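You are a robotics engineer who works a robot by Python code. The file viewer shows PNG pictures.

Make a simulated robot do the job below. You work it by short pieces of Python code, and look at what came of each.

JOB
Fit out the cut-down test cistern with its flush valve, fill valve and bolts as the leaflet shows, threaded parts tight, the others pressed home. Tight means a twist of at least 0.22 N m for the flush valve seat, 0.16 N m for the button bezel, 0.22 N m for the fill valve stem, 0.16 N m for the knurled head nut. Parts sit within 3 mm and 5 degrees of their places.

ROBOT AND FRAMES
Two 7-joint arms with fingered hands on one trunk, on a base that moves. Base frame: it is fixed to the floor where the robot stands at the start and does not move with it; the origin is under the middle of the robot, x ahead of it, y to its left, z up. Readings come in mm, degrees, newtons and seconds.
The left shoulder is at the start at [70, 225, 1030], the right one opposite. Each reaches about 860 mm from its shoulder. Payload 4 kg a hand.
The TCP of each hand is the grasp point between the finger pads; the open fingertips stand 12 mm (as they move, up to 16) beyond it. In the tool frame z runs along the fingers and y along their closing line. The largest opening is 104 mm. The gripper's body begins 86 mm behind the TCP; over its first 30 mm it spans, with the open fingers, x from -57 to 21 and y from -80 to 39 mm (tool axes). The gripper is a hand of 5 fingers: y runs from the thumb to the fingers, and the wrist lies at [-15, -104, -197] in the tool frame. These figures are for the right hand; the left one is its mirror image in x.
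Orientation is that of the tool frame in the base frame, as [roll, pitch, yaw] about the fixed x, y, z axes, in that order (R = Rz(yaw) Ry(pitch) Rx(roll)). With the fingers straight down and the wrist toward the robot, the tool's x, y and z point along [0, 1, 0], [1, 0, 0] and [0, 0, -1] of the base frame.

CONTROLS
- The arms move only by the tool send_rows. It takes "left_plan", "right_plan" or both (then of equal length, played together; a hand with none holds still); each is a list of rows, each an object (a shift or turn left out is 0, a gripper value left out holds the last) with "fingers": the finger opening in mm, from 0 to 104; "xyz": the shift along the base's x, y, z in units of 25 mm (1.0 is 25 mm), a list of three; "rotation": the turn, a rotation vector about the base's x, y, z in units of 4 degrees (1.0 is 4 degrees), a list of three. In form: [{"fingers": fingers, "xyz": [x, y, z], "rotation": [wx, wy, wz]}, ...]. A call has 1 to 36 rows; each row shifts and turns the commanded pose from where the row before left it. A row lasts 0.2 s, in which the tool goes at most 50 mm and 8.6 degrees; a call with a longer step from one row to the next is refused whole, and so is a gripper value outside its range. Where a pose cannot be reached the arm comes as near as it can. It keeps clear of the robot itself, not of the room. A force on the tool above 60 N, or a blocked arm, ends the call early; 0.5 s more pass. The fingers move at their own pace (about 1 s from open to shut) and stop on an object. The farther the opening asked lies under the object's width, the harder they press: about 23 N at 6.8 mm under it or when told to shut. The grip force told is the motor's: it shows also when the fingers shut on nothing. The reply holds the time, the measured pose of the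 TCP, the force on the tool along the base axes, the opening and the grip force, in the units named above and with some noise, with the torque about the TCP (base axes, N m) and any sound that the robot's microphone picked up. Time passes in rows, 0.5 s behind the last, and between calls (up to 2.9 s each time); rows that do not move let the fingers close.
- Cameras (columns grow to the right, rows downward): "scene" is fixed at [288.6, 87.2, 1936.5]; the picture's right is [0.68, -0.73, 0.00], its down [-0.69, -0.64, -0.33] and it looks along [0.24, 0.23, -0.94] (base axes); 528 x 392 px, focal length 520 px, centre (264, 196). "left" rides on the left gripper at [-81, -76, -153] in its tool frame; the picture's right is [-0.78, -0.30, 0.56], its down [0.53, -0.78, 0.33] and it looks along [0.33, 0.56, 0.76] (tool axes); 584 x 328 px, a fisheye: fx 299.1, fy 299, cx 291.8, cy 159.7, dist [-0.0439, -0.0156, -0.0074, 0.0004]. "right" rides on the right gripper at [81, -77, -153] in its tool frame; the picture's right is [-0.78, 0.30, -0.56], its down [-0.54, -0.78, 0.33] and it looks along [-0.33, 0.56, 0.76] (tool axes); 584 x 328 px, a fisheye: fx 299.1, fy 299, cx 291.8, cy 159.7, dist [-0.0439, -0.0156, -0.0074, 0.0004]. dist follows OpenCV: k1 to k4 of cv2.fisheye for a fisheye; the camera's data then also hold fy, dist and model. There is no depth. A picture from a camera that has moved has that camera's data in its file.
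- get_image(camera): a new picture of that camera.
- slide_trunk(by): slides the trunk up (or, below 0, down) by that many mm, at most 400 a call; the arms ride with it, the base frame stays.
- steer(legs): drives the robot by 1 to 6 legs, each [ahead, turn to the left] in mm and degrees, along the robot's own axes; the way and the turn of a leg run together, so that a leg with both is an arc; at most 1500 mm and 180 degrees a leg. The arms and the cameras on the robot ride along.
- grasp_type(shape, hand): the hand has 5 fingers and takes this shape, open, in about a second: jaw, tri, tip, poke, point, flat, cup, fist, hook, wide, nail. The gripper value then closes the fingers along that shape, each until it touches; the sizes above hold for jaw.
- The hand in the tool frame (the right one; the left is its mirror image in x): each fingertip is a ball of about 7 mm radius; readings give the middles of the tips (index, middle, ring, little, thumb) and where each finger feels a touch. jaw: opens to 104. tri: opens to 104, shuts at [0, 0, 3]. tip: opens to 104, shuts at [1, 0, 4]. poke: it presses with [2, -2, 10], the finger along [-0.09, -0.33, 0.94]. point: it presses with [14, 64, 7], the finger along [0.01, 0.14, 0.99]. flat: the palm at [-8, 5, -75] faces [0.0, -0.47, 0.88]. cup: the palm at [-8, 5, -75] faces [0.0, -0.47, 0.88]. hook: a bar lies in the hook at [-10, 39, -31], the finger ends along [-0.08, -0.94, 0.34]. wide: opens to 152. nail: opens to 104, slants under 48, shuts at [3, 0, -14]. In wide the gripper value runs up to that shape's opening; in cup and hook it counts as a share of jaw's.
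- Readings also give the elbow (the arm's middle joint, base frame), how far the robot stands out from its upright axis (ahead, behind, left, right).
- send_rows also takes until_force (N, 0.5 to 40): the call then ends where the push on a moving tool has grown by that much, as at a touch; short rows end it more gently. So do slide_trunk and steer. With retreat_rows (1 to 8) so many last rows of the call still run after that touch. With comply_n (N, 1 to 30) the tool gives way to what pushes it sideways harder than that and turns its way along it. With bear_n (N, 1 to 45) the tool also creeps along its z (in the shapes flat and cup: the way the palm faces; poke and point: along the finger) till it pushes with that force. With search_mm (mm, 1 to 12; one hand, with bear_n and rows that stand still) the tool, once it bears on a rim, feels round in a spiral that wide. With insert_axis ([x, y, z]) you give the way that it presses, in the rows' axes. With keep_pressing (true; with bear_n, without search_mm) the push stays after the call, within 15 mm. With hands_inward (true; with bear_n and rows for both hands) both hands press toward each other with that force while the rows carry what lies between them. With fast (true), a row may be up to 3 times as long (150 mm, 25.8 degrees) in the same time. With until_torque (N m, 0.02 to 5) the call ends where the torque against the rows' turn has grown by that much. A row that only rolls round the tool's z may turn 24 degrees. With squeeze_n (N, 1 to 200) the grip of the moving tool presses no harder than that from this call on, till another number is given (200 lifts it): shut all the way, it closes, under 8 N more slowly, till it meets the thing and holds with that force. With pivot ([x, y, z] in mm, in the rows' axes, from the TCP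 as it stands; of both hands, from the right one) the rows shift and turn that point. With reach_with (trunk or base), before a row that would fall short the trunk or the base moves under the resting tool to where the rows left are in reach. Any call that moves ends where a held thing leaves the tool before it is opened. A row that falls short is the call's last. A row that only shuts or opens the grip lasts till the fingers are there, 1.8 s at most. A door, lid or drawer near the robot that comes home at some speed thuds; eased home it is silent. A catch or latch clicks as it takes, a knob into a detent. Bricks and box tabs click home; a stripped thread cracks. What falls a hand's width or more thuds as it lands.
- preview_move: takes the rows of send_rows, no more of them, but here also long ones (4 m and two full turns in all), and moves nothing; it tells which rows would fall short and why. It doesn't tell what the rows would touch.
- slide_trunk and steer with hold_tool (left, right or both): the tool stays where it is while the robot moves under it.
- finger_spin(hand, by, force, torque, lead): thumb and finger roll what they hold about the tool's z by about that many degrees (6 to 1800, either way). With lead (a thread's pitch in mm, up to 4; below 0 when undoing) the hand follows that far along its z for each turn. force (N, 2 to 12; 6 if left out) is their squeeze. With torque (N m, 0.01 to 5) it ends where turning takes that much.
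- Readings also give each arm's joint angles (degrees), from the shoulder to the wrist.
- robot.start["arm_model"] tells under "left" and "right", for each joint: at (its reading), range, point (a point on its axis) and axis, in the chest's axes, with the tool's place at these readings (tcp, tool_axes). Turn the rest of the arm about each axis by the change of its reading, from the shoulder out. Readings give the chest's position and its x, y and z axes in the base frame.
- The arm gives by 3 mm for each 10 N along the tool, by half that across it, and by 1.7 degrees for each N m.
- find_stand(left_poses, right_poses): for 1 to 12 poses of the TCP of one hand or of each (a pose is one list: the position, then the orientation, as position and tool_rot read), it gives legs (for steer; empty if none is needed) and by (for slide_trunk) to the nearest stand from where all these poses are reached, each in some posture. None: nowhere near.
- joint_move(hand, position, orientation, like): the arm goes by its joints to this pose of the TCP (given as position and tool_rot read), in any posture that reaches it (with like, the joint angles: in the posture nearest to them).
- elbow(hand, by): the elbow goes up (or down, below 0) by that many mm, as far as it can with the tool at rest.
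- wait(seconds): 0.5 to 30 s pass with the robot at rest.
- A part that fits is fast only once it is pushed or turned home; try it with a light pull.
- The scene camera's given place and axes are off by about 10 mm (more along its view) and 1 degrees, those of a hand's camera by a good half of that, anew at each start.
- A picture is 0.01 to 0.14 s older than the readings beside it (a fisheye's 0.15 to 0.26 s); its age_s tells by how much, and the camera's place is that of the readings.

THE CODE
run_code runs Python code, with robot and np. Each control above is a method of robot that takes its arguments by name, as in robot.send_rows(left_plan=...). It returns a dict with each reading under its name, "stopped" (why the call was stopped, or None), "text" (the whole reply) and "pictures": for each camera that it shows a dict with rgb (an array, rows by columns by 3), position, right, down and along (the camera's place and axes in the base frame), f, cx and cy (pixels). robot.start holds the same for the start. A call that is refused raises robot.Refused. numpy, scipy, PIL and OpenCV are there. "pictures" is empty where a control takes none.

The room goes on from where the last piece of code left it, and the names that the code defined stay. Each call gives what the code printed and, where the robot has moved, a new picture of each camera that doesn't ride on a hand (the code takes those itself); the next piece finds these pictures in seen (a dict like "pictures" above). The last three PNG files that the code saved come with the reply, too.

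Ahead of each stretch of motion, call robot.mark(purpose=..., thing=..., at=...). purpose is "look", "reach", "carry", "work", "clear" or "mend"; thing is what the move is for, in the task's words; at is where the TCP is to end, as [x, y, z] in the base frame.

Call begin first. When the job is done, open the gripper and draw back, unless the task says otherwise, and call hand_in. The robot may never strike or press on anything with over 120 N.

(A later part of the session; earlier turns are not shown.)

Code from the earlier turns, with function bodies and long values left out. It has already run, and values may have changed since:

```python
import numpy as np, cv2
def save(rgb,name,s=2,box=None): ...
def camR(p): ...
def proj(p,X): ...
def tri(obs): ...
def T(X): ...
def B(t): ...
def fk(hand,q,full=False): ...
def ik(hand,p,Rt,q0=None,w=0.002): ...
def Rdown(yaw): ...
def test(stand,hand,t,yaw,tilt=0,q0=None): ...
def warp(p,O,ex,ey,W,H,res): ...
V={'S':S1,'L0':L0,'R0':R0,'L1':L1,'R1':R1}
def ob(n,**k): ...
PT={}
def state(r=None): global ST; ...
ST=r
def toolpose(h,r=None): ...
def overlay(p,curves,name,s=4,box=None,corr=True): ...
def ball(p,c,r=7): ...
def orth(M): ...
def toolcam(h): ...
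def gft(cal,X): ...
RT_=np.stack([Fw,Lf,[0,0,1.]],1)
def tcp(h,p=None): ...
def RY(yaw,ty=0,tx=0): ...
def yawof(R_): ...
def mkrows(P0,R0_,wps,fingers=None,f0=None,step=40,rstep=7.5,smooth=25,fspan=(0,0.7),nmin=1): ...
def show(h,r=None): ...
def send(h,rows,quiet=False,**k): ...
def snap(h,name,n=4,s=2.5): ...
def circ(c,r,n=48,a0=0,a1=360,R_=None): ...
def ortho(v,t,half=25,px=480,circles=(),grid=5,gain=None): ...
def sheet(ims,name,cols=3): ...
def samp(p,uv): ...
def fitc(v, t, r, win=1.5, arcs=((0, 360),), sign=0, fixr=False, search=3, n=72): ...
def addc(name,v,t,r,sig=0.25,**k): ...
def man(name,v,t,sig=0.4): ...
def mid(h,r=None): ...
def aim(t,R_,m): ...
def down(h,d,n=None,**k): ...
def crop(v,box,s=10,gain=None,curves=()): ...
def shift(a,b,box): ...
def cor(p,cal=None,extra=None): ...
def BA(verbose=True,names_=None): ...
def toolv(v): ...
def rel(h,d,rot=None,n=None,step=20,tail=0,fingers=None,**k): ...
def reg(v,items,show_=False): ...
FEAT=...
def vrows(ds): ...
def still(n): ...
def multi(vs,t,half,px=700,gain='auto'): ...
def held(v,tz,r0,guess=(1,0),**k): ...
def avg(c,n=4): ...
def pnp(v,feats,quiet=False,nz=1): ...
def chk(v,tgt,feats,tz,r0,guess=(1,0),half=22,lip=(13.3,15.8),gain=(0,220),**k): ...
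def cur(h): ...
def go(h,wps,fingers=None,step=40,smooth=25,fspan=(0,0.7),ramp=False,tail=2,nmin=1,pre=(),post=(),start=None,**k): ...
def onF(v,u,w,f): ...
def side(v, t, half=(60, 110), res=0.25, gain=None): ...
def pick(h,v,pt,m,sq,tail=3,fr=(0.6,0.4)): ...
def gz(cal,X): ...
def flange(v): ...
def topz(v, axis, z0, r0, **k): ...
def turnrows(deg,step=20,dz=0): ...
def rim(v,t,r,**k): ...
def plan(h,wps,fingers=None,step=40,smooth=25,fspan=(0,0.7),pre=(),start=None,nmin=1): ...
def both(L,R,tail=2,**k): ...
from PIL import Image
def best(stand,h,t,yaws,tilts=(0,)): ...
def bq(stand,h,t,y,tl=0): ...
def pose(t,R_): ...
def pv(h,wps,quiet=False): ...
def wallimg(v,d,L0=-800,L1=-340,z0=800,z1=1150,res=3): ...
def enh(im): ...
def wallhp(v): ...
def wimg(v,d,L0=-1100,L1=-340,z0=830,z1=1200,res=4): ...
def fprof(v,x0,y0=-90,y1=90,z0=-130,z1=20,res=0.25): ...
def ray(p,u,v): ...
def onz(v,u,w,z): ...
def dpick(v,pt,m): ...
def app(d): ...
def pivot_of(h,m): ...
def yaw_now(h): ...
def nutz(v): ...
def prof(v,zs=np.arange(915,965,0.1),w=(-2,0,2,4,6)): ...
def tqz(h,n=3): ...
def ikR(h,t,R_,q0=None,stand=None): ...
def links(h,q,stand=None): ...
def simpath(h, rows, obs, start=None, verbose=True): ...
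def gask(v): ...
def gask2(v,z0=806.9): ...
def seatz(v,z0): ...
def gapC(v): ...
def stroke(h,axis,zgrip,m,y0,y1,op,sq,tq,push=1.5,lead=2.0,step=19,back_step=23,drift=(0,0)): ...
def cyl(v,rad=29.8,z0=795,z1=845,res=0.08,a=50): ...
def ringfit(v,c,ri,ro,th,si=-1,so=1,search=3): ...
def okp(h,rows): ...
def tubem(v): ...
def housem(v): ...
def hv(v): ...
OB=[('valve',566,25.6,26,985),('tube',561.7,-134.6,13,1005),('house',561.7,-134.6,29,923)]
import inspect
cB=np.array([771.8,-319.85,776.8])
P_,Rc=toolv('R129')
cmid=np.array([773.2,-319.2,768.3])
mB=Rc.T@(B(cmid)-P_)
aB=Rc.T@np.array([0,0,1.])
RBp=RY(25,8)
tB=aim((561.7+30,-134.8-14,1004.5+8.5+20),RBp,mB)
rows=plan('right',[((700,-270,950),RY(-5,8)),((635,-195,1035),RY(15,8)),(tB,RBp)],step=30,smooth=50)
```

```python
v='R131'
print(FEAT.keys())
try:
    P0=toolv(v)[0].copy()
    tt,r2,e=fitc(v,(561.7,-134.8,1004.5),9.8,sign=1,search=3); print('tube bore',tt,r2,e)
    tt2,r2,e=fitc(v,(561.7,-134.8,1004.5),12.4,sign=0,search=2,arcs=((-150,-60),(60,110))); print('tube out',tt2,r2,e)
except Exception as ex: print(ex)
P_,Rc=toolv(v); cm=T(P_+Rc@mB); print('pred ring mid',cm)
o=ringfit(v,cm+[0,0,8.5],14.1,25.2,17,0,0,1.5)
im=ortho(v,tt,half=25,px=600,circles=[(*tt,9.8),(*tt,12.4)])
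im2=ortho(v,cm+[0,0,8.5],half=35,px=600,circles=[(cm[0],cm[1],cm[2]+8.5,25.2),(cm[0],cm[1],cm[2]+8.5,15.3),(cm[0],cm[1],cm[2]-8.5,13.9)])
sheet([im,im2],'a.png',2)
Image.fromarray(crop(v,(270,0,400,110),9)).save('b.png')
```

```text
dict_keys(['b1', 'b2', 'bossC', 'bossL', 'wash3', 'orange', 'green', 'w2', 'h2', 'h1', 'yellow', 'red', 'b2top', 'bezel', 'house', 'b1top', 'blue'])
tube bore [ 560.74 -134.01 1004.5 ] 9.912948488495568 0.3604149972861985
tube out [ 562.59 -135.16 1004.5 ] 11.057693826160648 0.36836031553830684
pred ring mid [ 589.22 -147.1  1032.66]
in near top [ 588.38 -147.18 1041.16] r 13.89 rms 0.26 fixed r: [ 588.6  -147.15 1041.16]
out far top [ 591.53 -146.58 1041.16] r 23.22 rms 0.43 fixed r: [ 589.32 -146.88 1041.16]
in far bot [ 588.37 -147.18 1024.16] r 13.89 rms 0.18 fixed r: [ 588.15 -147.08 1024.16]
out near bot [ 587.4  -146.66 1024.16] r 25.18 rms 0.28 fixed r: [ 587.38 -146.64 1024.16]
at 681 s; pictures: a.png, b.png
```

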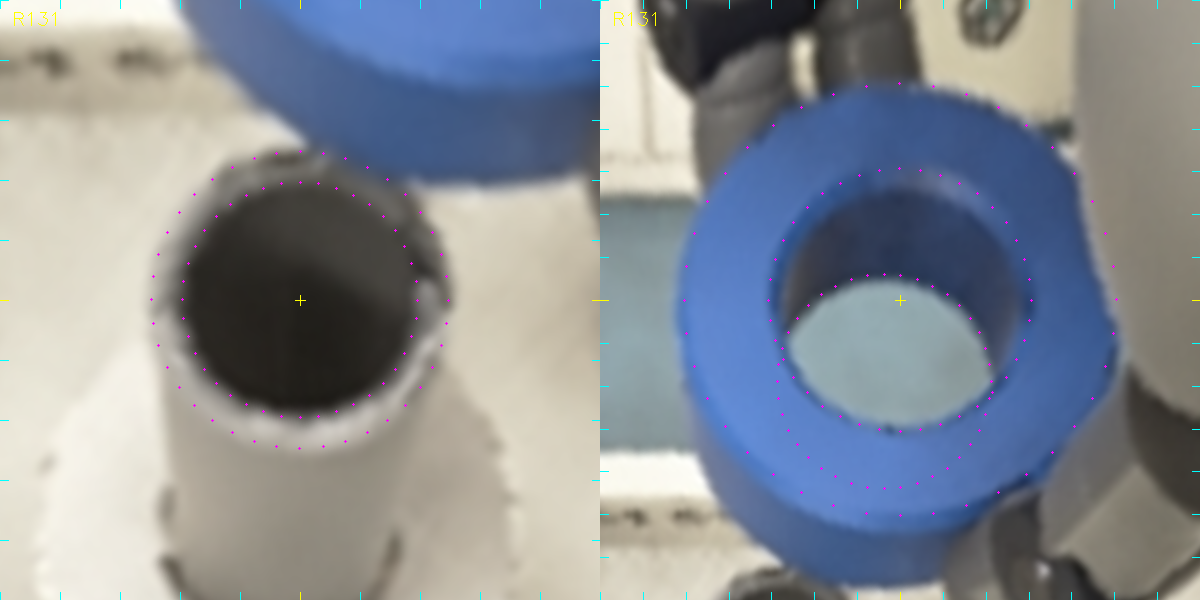

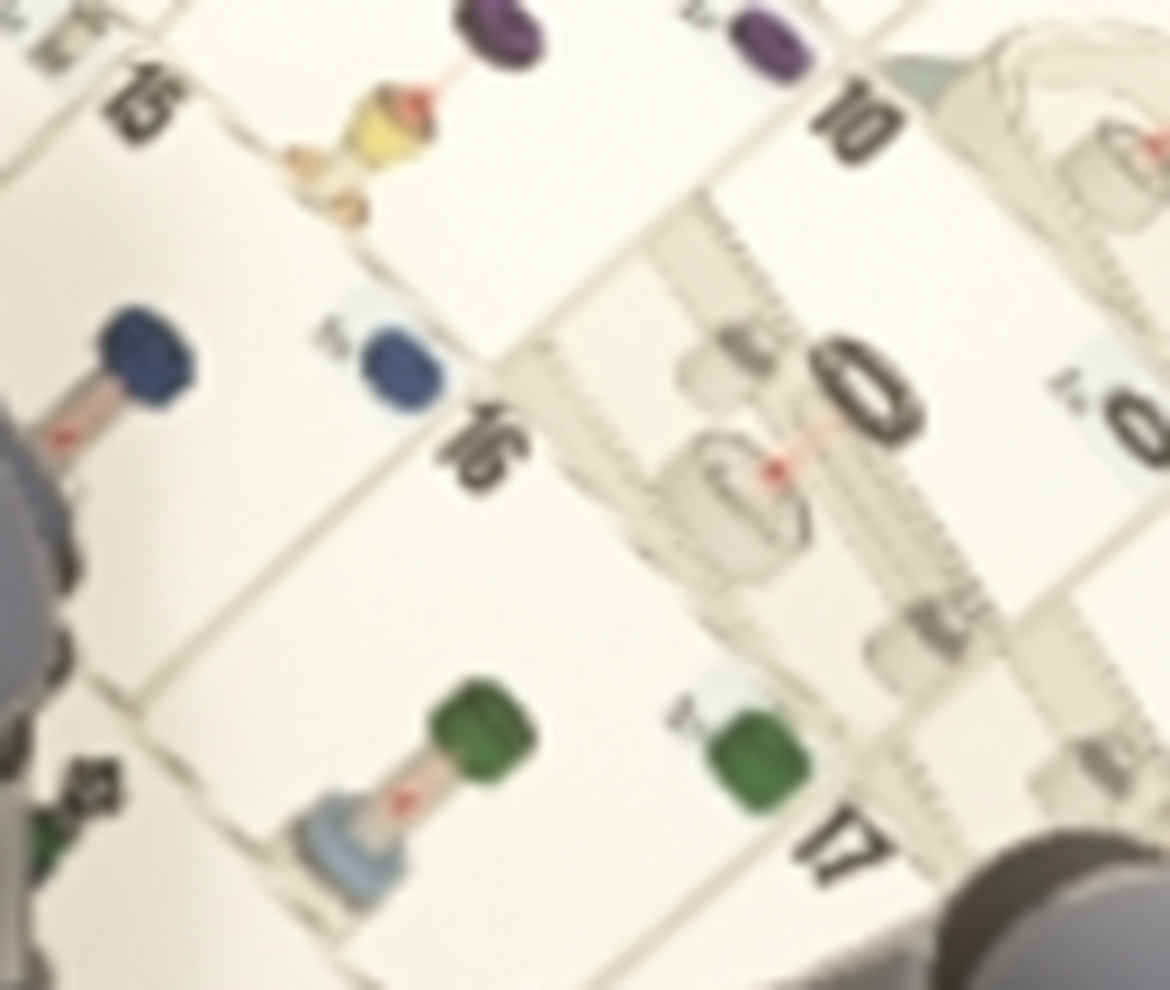

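```python
print([k for k in V.keys()][-40:])
print(T(PT['blue']),FEAT['blue'])
c0=T(PT['blue'])
res=[]
for k,p in V.items():
    try:
        if p.get('cam') not in ('left','right'): continue
        q=cor(p); d=np.linalg.norm(q['position']-PT['blue']); uv=proj(q,PT['blue'][None])[0]
        if d<420 and 20<uv[0]<564 and 20<uv[1]<308: res.append((round(d),k,np.round(uv)))
    except Exception as ex: pass
print(sorted(res,key=lambda x:x[0])[:30])
```

```text
['R115', 'L47', 'L48', 'R116', 'L49', 'L50', 'L51', 'L52', 'R117', 'L53', 'R118', 'S6', 'R119', 'R120', 'L54', 'R121', 'L55', 'R122', 'L56', 'S7', 'L57', 'R123', 'L58', 'L59', 'L60', 'S8', 'L61', 'L62', 'L63', 'R124', 'R125', 'S9', 'L64', 'L65', 'R126', 'R127', 'R128', 'R129', 'R130', 'R131']
[ 892.83 -397.62  776.77] (13.8, {'search': 3})
[(141, 'R96', array([ 80., 229.])), (142, 'R95', array([ 81., 233.])), (173, 'R94', array([ 86., 230.])), (180, 'R123', array([294., 212.])), (211, 'R122', array([280., 226.])), (242, 'R46', array([280.,  92.])), (255, 'R45', array([262.,  99.])), (265, 'R31', array([327., 136.])), (268, 'R82', array([185., 253.])), (277, 'R128', array([364.,  85.])), (277, 'R129', array([364.,  85.])), (279, 'R30', array([313., 145.])), (279, 'R127', array([373.,  95.])), (284, 'R77', array([248., 127.])), (299, 'R126', array([358., 111.])), (313, 'R130', array([338., 102.])), (349, 'R58', array([181., 126.])), (373, 'R57', array([173., 134.])), (373, 'R124', array([317., 203.])), (373, 'R125', array([317., 203.])), (382, 'R116', array([150.,  89.])), (393, 'R59', array([171., 143.])), (411, 'R115', array([148., 104.]))]
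at 681 s; pictures: none, as the robot has not moved
```

```python
ims=[ortho(k,c0,half=32,px=480,grid=0,gain='auto') for k in ('R122','R123','R96')]
ims+=[ortho(k,cB,half=32,px=480,grid=0,gain='auto') for k in ('R126','R127','R128')]
sheet(ims,'a.png',3)
```

```text
at 681 s; pictures: a.png
```

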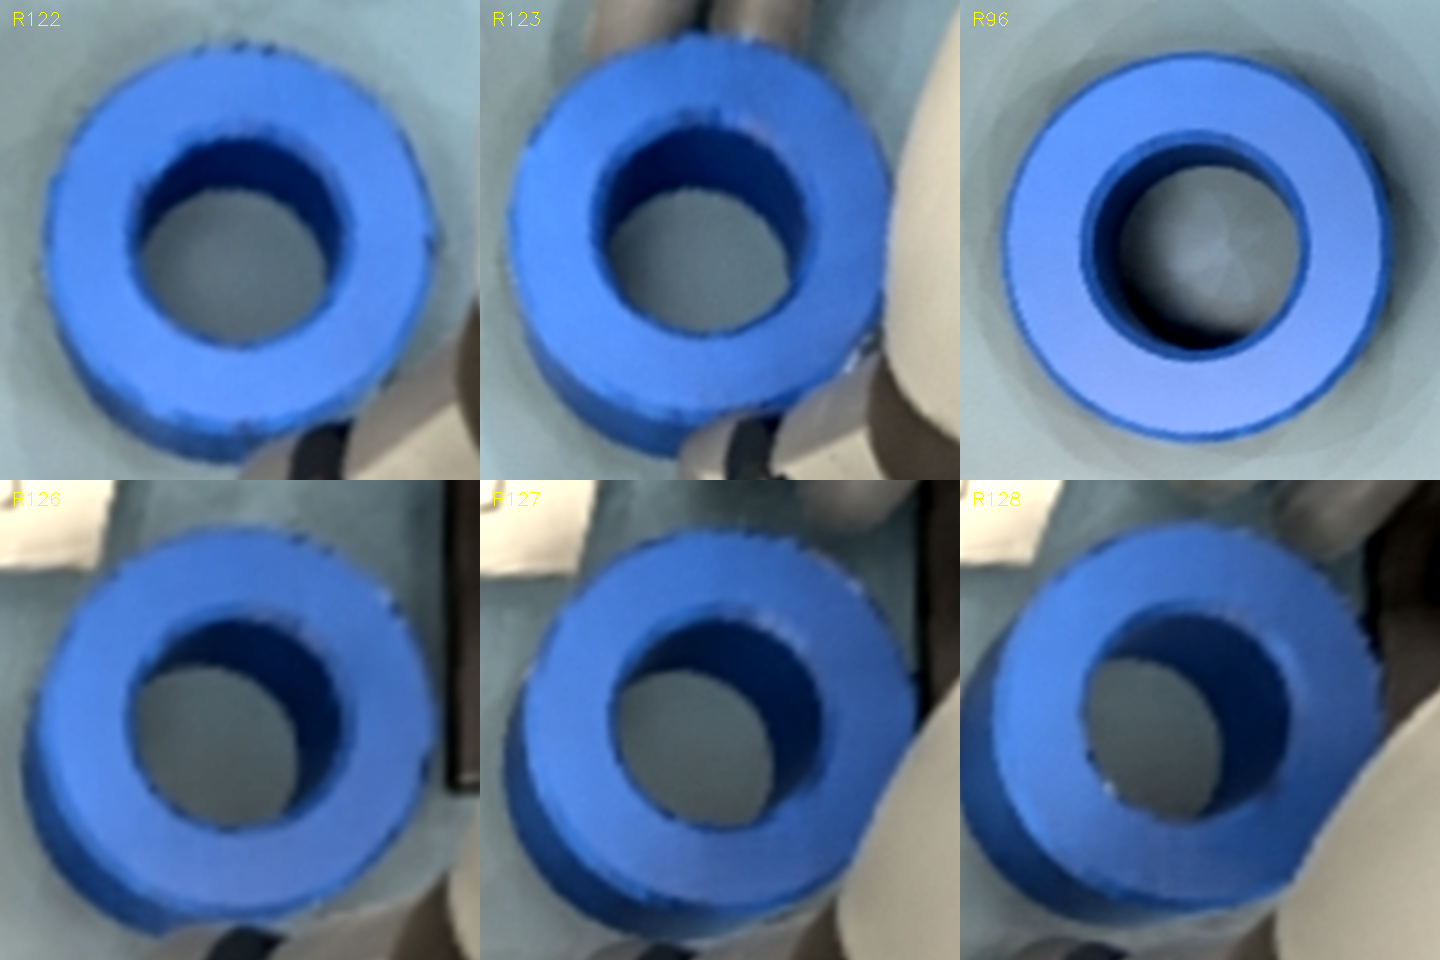

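```python
dx=np.array([560.9-588.2,-134.1+147.1,0])
robot.mark(purpose='carry',thing='blue ring',at=list(B(T(P_)+dx+[0,0,-101.5])))
rows=vrows([dx*0.55+[0,0,-4],dx*0.4+[0,0,-7],dx*0.05+[0,0,-4]])
r=send('right',rows+still(1),quiet=True)
r=send('right',vrows([[0,0,-5],[0,0,-5],[0,0,-10],[0,0,-10]])+still(2),until_force=3)
print(ST['right_fingertips'])
snap('right','R132')
```

```text
right T [ 564.02 -137.31  992.88] yaw 24.9 z-axis [-3.2  7.1] F [ 0.38 -0.91 -0.2 ] Tq [0.01, 0.0, -0.01] open 42.1 grip 11.0 stopped None
   tips [7.9, 26.9, 3.6] [0.8, -31.1, 3.2] q [ 86  34 -87 133  55 -75  76] {'left_mean force': [0.01, -0.08, -0.27], 'right_mean force': [0.27, 0.04, -0.39], 'right_touch': [[7.1, 23.2, 3.6], [-6.7, 22.0, 4.1], None, None, [1.2, -25.3, 3.1]], "right joints allow a turn about the tool's z of": [100.0, -230.0]}
[[7.9, 26.9, 3.6], [-8.7, 27.1, 3.6], [-24.9, -5.2, -65.5], [-37.6, -3.8, -71.1], [0.8, -31.1, 3.2]]
at 683 s; pictures: scene, right.png
```

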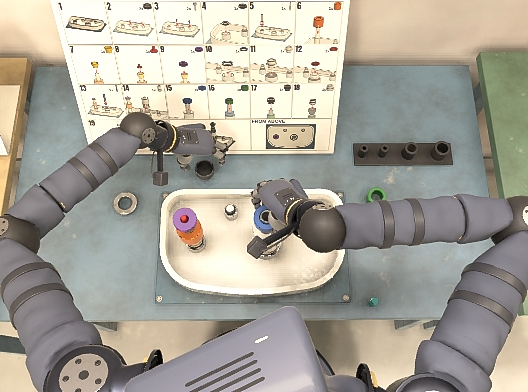

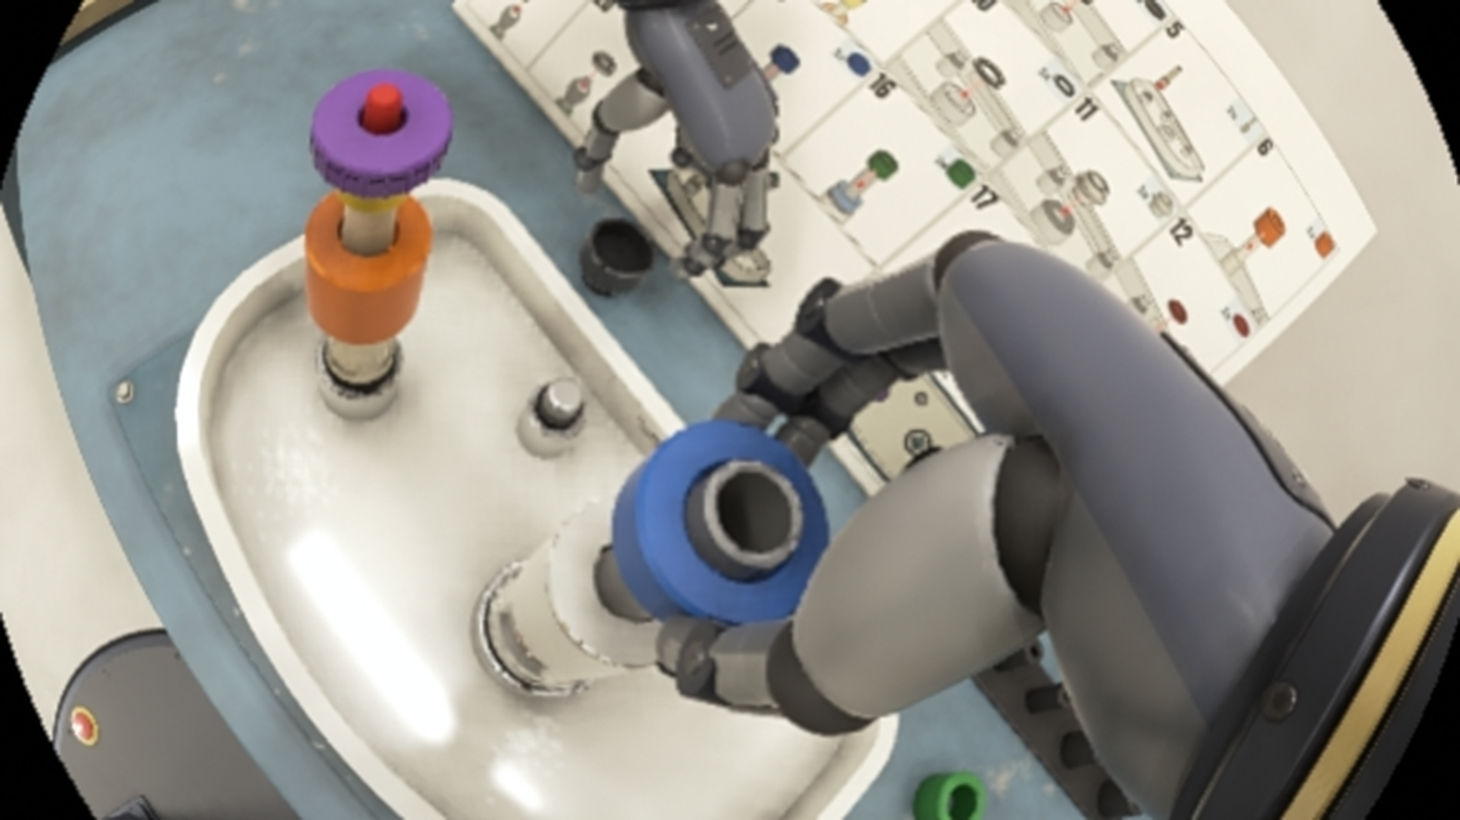

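```python
r=send('right',vrows([[0,0,-20],[0,0,-18],[0,0,-10],[0,0,-5],[0,0,-3],[0,0,-2],[0,0,-2]])+still(2),until_force=4)
print(ST['right_fingertips'])
snap('right','R133')
```

```text
right T [ 565.37 -135.37  941.19] yaw 24.9 z-axis [-3.2  7.1] F [-0.05 -0.78  0.6 ] Tq [-0.02, 0.02, 0.0] open 42.8 grip 10.6 stopped stopped in row 6 (right hand): the force on the tool changed by as much as was asked; the commanded pose now lies on the row's line, as far along as the tool got
   tips [7.9, 26.9, 3.6] [0.8, -31.1, 3.2] q [ 80  34 -92 132  45 -72  78] {'right_touch': [[6.5, 22.5, 4.0], [-7.3, 21.3, 4.5], None, None, [1.1, -25.7, 3.1]], "right joints allow a turn about the tool's z of": [100.0, -230.0], 'stopped in row 6 (right hand)': "the force on the tool changed by as much as was asked; the commanded pose now lies on the row's line, as far along as the tool got"}
[[7.9, 26.9, 3.6], [-9.7, 27.2, 2.4], [-24.9, -5.2, -65.5], [-37.6, -3.8, -71.1], [0.8, -31.1, 3.2]]
at 686 s; pictures: scene, right.png
```

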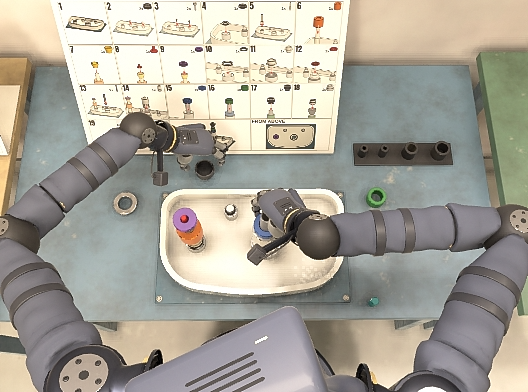

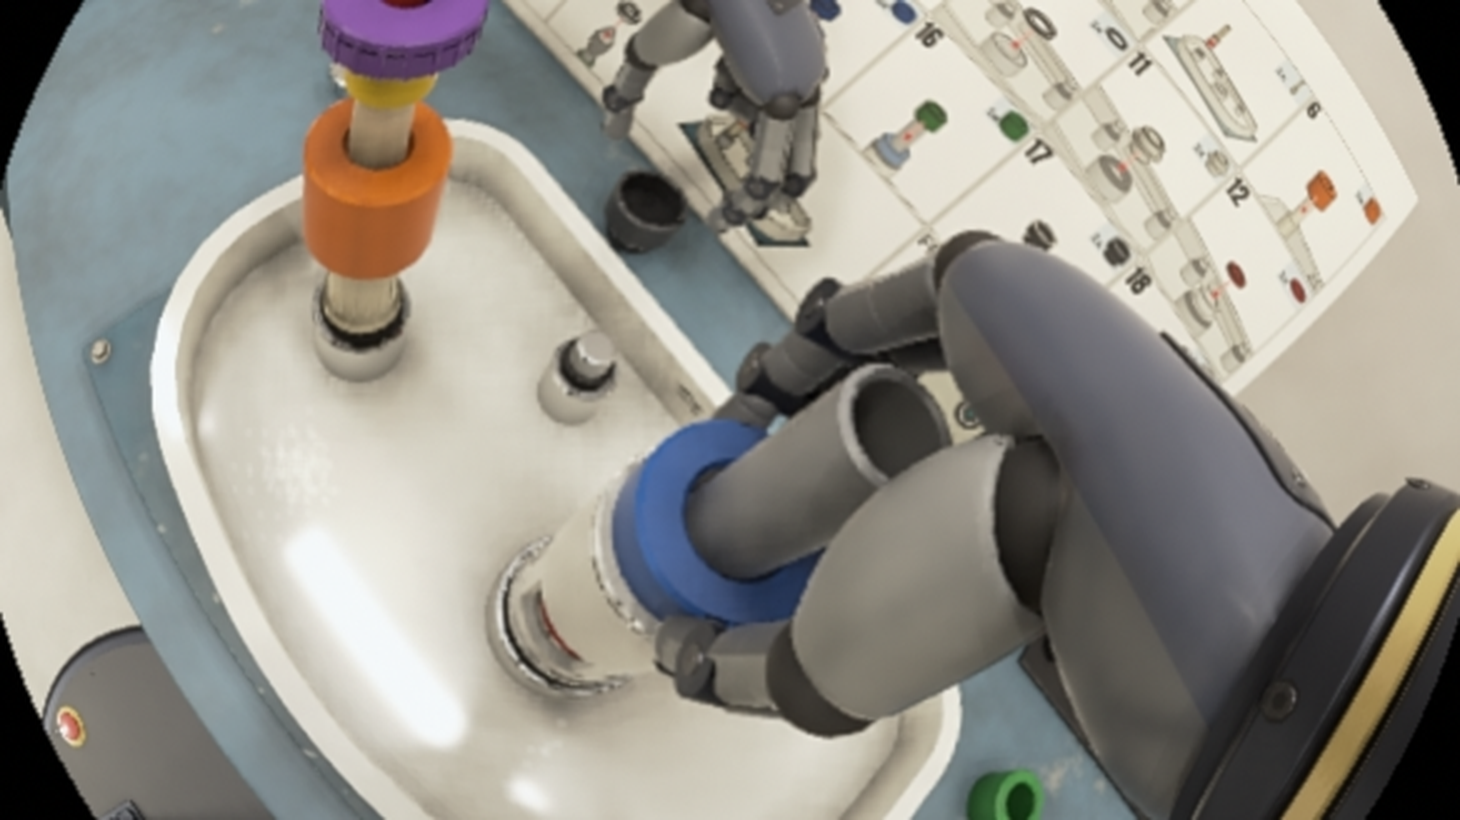

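```python
print(ST['text'])
v='R133'; P_,Rc=toolv(v); cm=T(P_+Rc@mB); print(cm)
snap('left','L66',s=0)
a=side(v,(561.5,-134.6,940),half=(60,75),res=0.2)
b=side('R132',(561.5,-134.6,940),half=(60,75),res=0.2)
sheet([a,b],'a.png',2)
save(V['L66']['rgb'],'left.png',2.5)
for k in ('R131','R132','R133'):
    try:
        o=T(cor(V[k])['position']); bb=np.degrees(np.arctan2(o[1]+134.6,o[0]-561.3))
        topz(k,(561.3,-134.5),922.7,28.85,arcs=((bb-70,bb+40),),search=3,fixr=True)
    except Exception as e: print(e)
```

```text
time: 686.4
left_position: [535.1, 521.9, 827.7]
left_tool_rot: [179.6, -0.1, 58.7]
left_contact_force: [0.3, 0.4, -0.8]
left_torque: [0.02, 0.01, -0.01]
left_opening: 62.1
left_finger_force: 0.1
left_shape: tri
left_fingertips: [[-8.8, 38.2, 3.5], [8.9, 38.4, 3.7], [24.2, -6.4, -55.0], [35.2, -8.0, -61.7], [-0.2, -37.9, 2.7]]
left_joint angles: [63.1, 44.0, -77.7, 82.4, 97.0, -51.0, -43.8]
left_elbow: [148.1, 561.4, 1081.8]
right_position: [504.7, 289.4, 942.0]
right_tool_rot: [179.9, -7.7, 158.4]
right_contact_force: [0.5, -0.6, 0.6]
right_torque: [-0.03, 0.0, 0.0]
right_opening: 42.8
right_finger_force: 10.6
right_shape: tri
right_fingertips: [[7.9, 26.9, 3.6], [-9.7, 27.2, 2.4], [-24.9, -5.2, -65.5], [-37.6, -3.8, -71.1], [0.8, -31.1, 3.2]]
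right_touch: [[6.5, 22.5, 4.0], [-7.3, 21.3, 4.5], -, -, [1.1, -25.7, 3.1]]
right_joint angles: [80.0, 33.9, -92.2, 131.9, 45.0, -71.6, 77.6]
right_elbow: [719.5, -44.5, 1143.1]
right joints allow a turn about the tool's z of: [100.0, -230.0]
trunk travel left (down, up): [-685.0, 255.0]
robot x, y, heading: [201.5, 32.1, 39.7]
stands out: [636.0, 270.0, 513.0, 455.0]
chest position: [200.5, 32.6, 1189.0]
chest axes: [[0.7707, 0.6372, -0.0001], [-0.6372, 0.7707, 0.0], [0.0, 0.0001, 1.0]]
stopped in row 6 (right hand): the force on the tool changed by as much as was asked; the commanded pose now lies on the row's line, as far along as the tool got
[ 564.68 -134.71  936.34]
R131 rim z 922.5 r 28.87 side miss [0.04 0.51] rms 0.33
R132 rim z 926.9 r 28.31 side miss [-0.39 -1.99] rms 0.38
R133 rim z 926.5 r 28.22 side miss [-0.12 -0.6 ] rms 0.36
at 686 s; pictures: a.png, left.png
```

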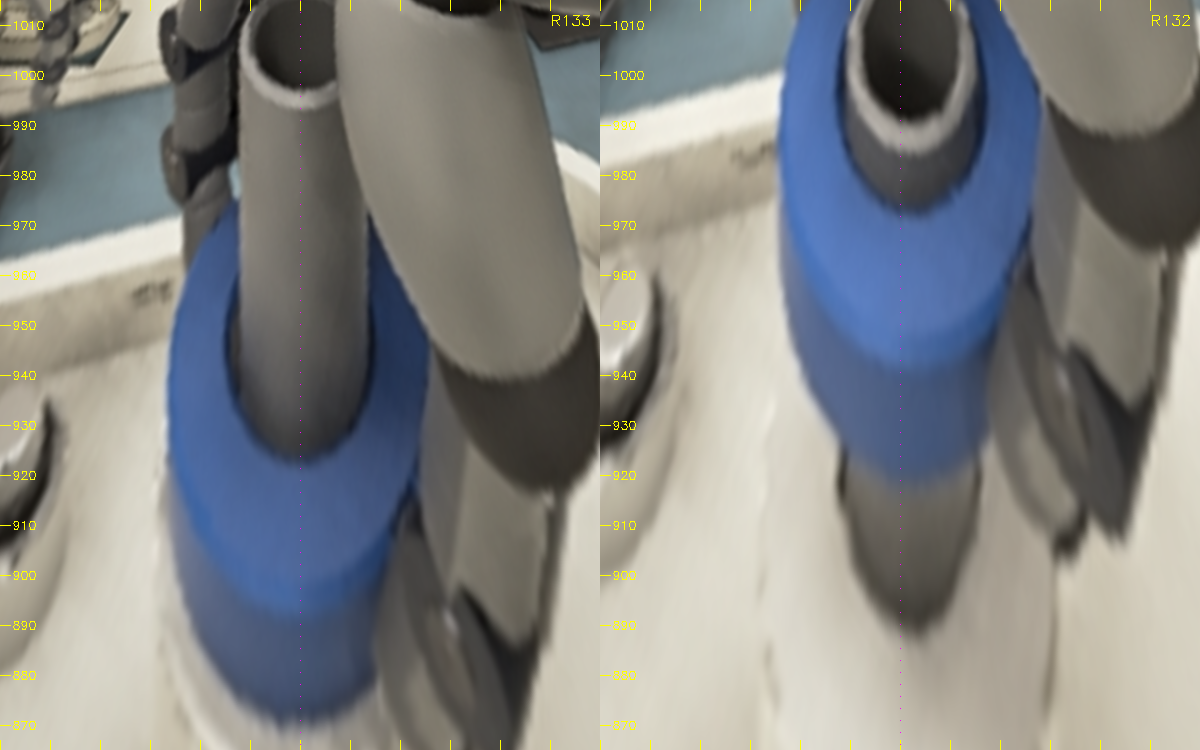

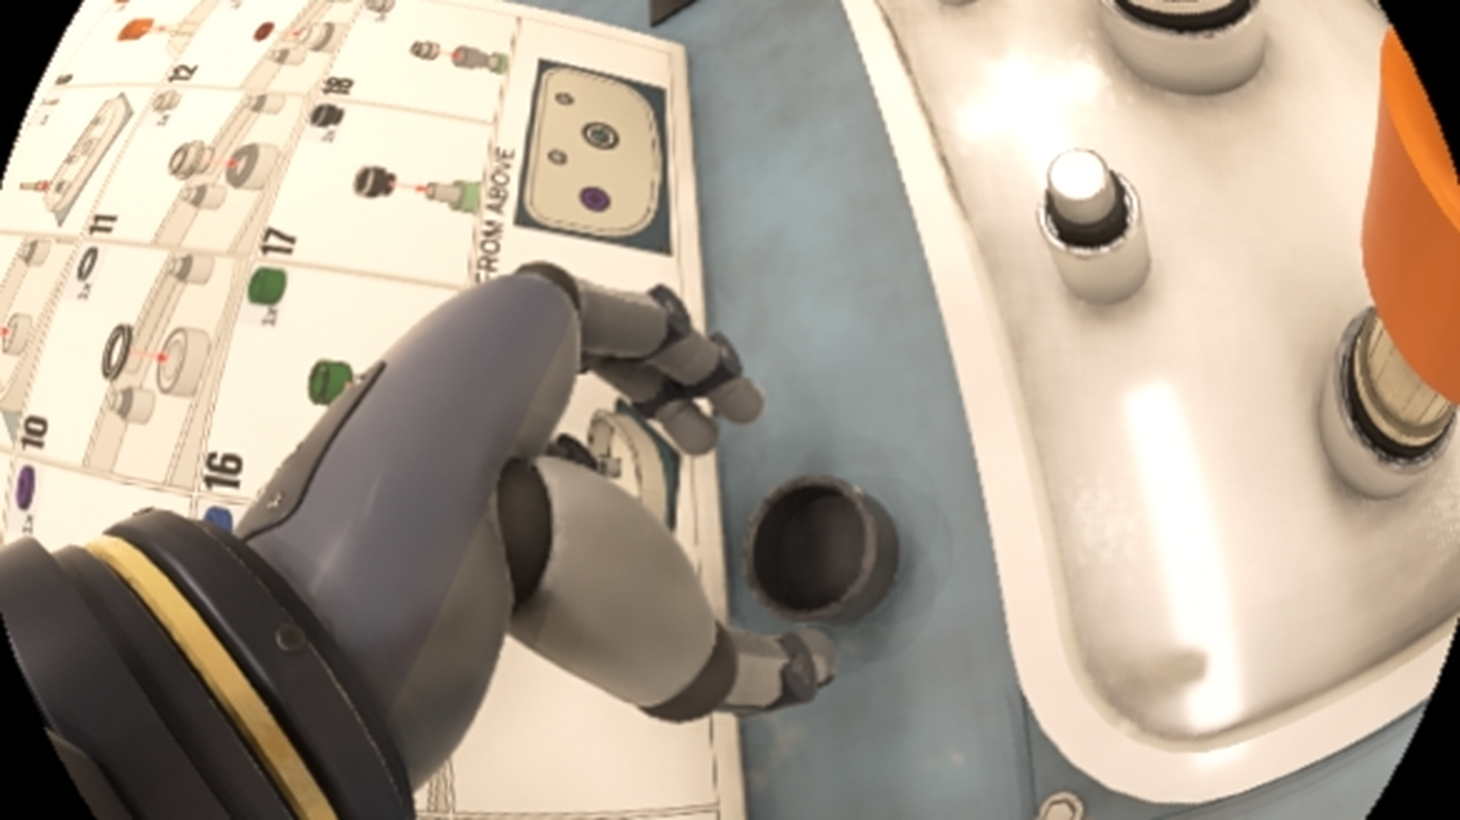

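```python
robot.mark(purpose='work',thing='blue ring',at=list(B(T(P_)+[0,0,-1])))
r=send('right',still(6),bear_n=6,insert_axis=[0,0,-1])
print(ST['right_fingertips'])
snap('right','R134')
print(T(toolv('R134')[0]))
for k in ('R130','R133','R134','R128'):
    try: print(k,fitc(k,(679.1,-398.7,785.1),FEAT['green'][0],search=3))
    except Exception as e: print(e)
print(FEAT['green'])
```

```text
right T [ 563.83 -135.11  939.02] yaw 25.0 z-axis [-3.1  7.2] F [ 0.58 -0.55  5.7 ] Tq [-0.06, -0.02, 0.05] open 42.8 grip 10.8 stopped None
   tips [7.9, 26.9, 3.6] [0.8, -31.1, 3.2] q [ 80  34 -92 132  45 -72  78] {'left_mean force': [-0.03, 0.21, 0.06], 'right_mean force': [0.5, -0.12, 5.13], 'right_touch': [[7.2, 23.2, 2.6], [-7.4, 21.8, 2.7], None, None, [1.2, -26.2, 3.1]], "right joints allow a turn about the tool's z of": [100.0, -230.0]}
[[7.9, 26.9, 3.6], [-9.0, 26.0, 3.7], [-24.9, -5.2, -65.5], [-37.6, -3.8, -71.1], [0.8, -31.1, 3.2]]
[ 563.83 -135.11  939.02]
R130 (array([ 678.09, -401.21,  785.1 ]), np.float64(21.04215220949857), 0.37631747174266783)
R133 (array([ 679.64, -401.63,  785.1 ]), np.float64(22.465851093453985), 0.29104751053691547)
R134 (array([ 678.11, -399.52,  785.1 ]), np.float64(22.374599299779124), 0.3242976955170545)
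R128 (array([ 677.84, -399.84,  785.1 ]), np.float64(20.987477151161993), 0.41627960221729066)
(21.2, {'search': 3})
at 688 s; pictures: scene, right.png
```

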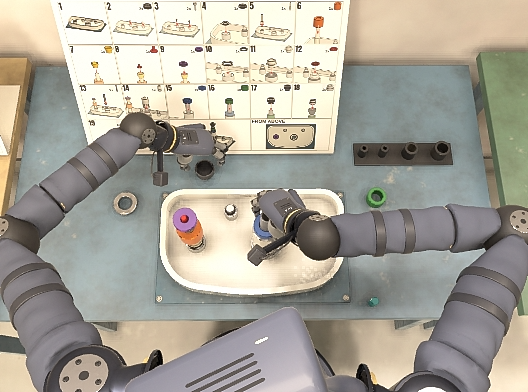

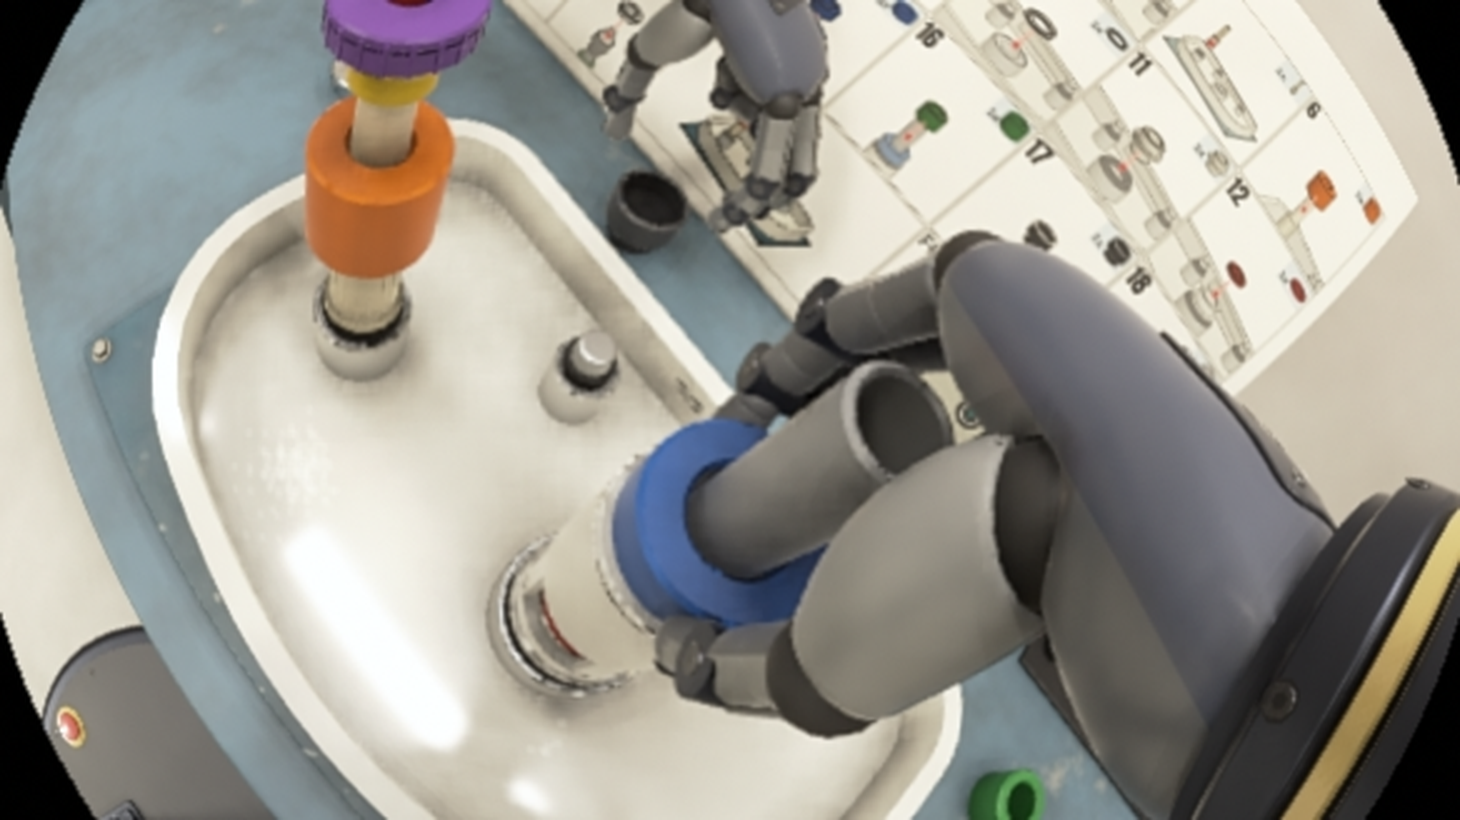

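```python
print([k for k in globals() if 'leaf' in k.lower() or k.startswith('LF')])
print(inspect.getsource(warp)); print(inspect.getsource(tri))
for z in (789,793,797):
    print(z,fitc('L66',(746.5,12.5,z),21.5,search=4,sign=1,arcs=((-80,60),)), fitc('L66',(746.5,12.5,z),19,search=4,sign=1))
ims=[ortho(k,(746.5,12.5,793),half=35,px=480,gain='auto') for k in ('L66','R131','R134')]
ims+=[side(k,(746.5,12.5,785),half=(40,40),res=80/480.,gain=(0,170)) for k in ('L66','R131','R134')]
sheet([cv2.resize(i,(480,480)) for i in ims],'a.png',3)
```

```text
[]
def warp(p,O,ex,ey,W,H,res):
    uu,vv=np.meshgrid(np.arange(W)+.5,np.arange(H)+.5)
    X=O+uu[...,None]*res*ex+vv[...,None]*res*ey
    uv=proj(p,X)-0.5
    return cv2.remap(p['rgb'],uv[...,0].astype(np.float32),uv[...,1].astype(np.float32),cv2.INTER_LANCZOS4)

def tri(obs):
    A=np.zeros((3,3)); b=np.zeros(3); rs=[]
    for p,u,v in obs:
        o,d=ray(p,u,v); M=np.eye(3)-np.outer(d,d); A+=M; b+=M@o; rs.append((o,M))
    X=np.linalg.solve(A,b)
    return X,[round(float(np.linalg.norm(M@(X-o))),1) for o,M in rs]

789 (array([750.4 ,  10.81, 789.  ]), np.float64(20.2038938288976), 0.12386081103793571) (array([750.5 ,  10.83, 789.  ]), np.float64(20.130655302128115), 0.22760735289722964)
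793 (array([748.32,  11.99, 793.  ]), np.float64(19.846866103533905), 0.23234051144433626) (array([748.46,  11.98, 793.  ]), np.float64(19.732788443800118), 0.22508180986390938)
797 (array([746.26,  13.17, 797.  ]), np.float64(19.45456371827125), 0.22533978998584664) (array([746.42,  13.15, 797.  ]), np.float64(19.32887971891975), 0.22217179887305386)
at 688 s; pictures: a.png
```

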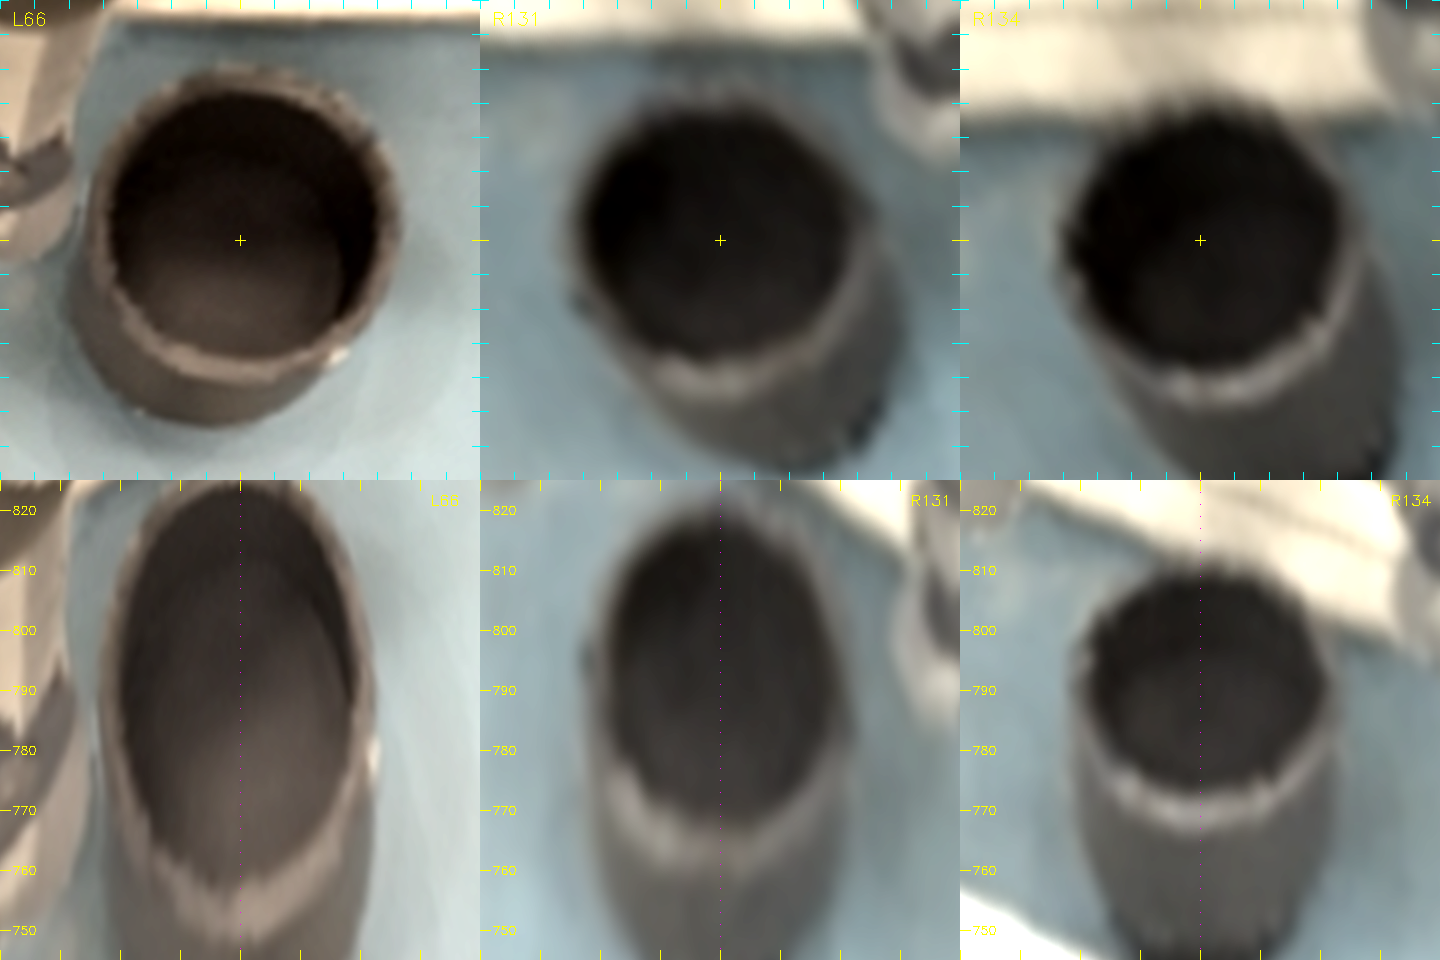

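```python
sl=np.radians(60); up=np.array([np.cos(sl),0,np.sin(sl)]); nrm=np.array([-np.sin(sl),0,np.cos(sl)])
def lfpt(l,s): return np.array([798.5,l,759.5])+up*s
def panel(v,l,s,half=(50,55),px=420):
    q=cor(V[v]); res=2*half[0]/px
    im=warp(q,B(lfpt(l+half[0],s+half[1])),B(np.array([0,-1.,0])),B(-up),px,int(2*half[1]/res),res); im=np.ascontiguousarray(im)
    cv2.putText(im,v,(5,20),0,0.5,(255,0,0),1); return im
def bestviews(l,s,n=6):
    X=B(lfpt(l,s)); out=[]
    for k,p in V.items():
        if p.get('cam') not in ('left','right'): continue
        q=cor(p); d=q['position']-X; uv=proj(q,X[None])[0]
        if 30<uv[0]<554 and 25<uv[1]<303 and (-d)@q['along']>0:
            c=(T(d)@nrm)/np.linalg.norm(d); px=p['rgb'][int(uv[1])-12:int(uv[1])+12,int(uv[0])-12:int(uv[0])+12]
            if c>0.3 and np.percentile(px.mean(2),75)>190: out.append((np.linalg.norm(d)/np.sqrt(c),k))
    return [k for _,k in sorted(out)[:n]]
ims=[]
for l,s in ((-50,160),(-150,160),(-250,160)):
    bv=bestviews(l,s,12); print(l,s,bv); ims+=[panel(k,l,s,px=360) for k in bv[:12:3]]
sheet(ims,'a.png',4)
ims=[]
for l,s in ((245,60),(145,60)):
    bv=bestviews(l,s,12); print(l,s,bv); ims+=[panel(k,l,s,px=360) for k in bv[:12:3]]
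sheet(ims,'b.png',4)
```

```text
-50 160 ['R52', 'R53', 'L65', 'L66', 'R29', 'R47', 'R48', 'R73', 'R74', 'L62', 'L61', 'R55']
-150 160 ['R52', 'R53', 'L65', 'L66', 'R125', 'R124', 'R26', 'R27', 'R25', 'R28', 'R29', 'R51']
-250 160 ['R125', 'R124', 'R75', 'R76', 'R59', 'R33', 'R32', 'R117', 'R97', 'R100', 'R99', 'R98']
245 60 ['L45', 'L46', 'L17', 'L22', 'L42', 'L41', 'L4', 'L3', 'L56', 'L53', 'L54', 'L55']
145 60 ['L37', 'L17', 'L39', 'R65', 'L42', 'L41', 'L40', 'R55', 'R54', 'R56', 'R85', 'L22']
at 688 s; pictures: a.png, b.png
```

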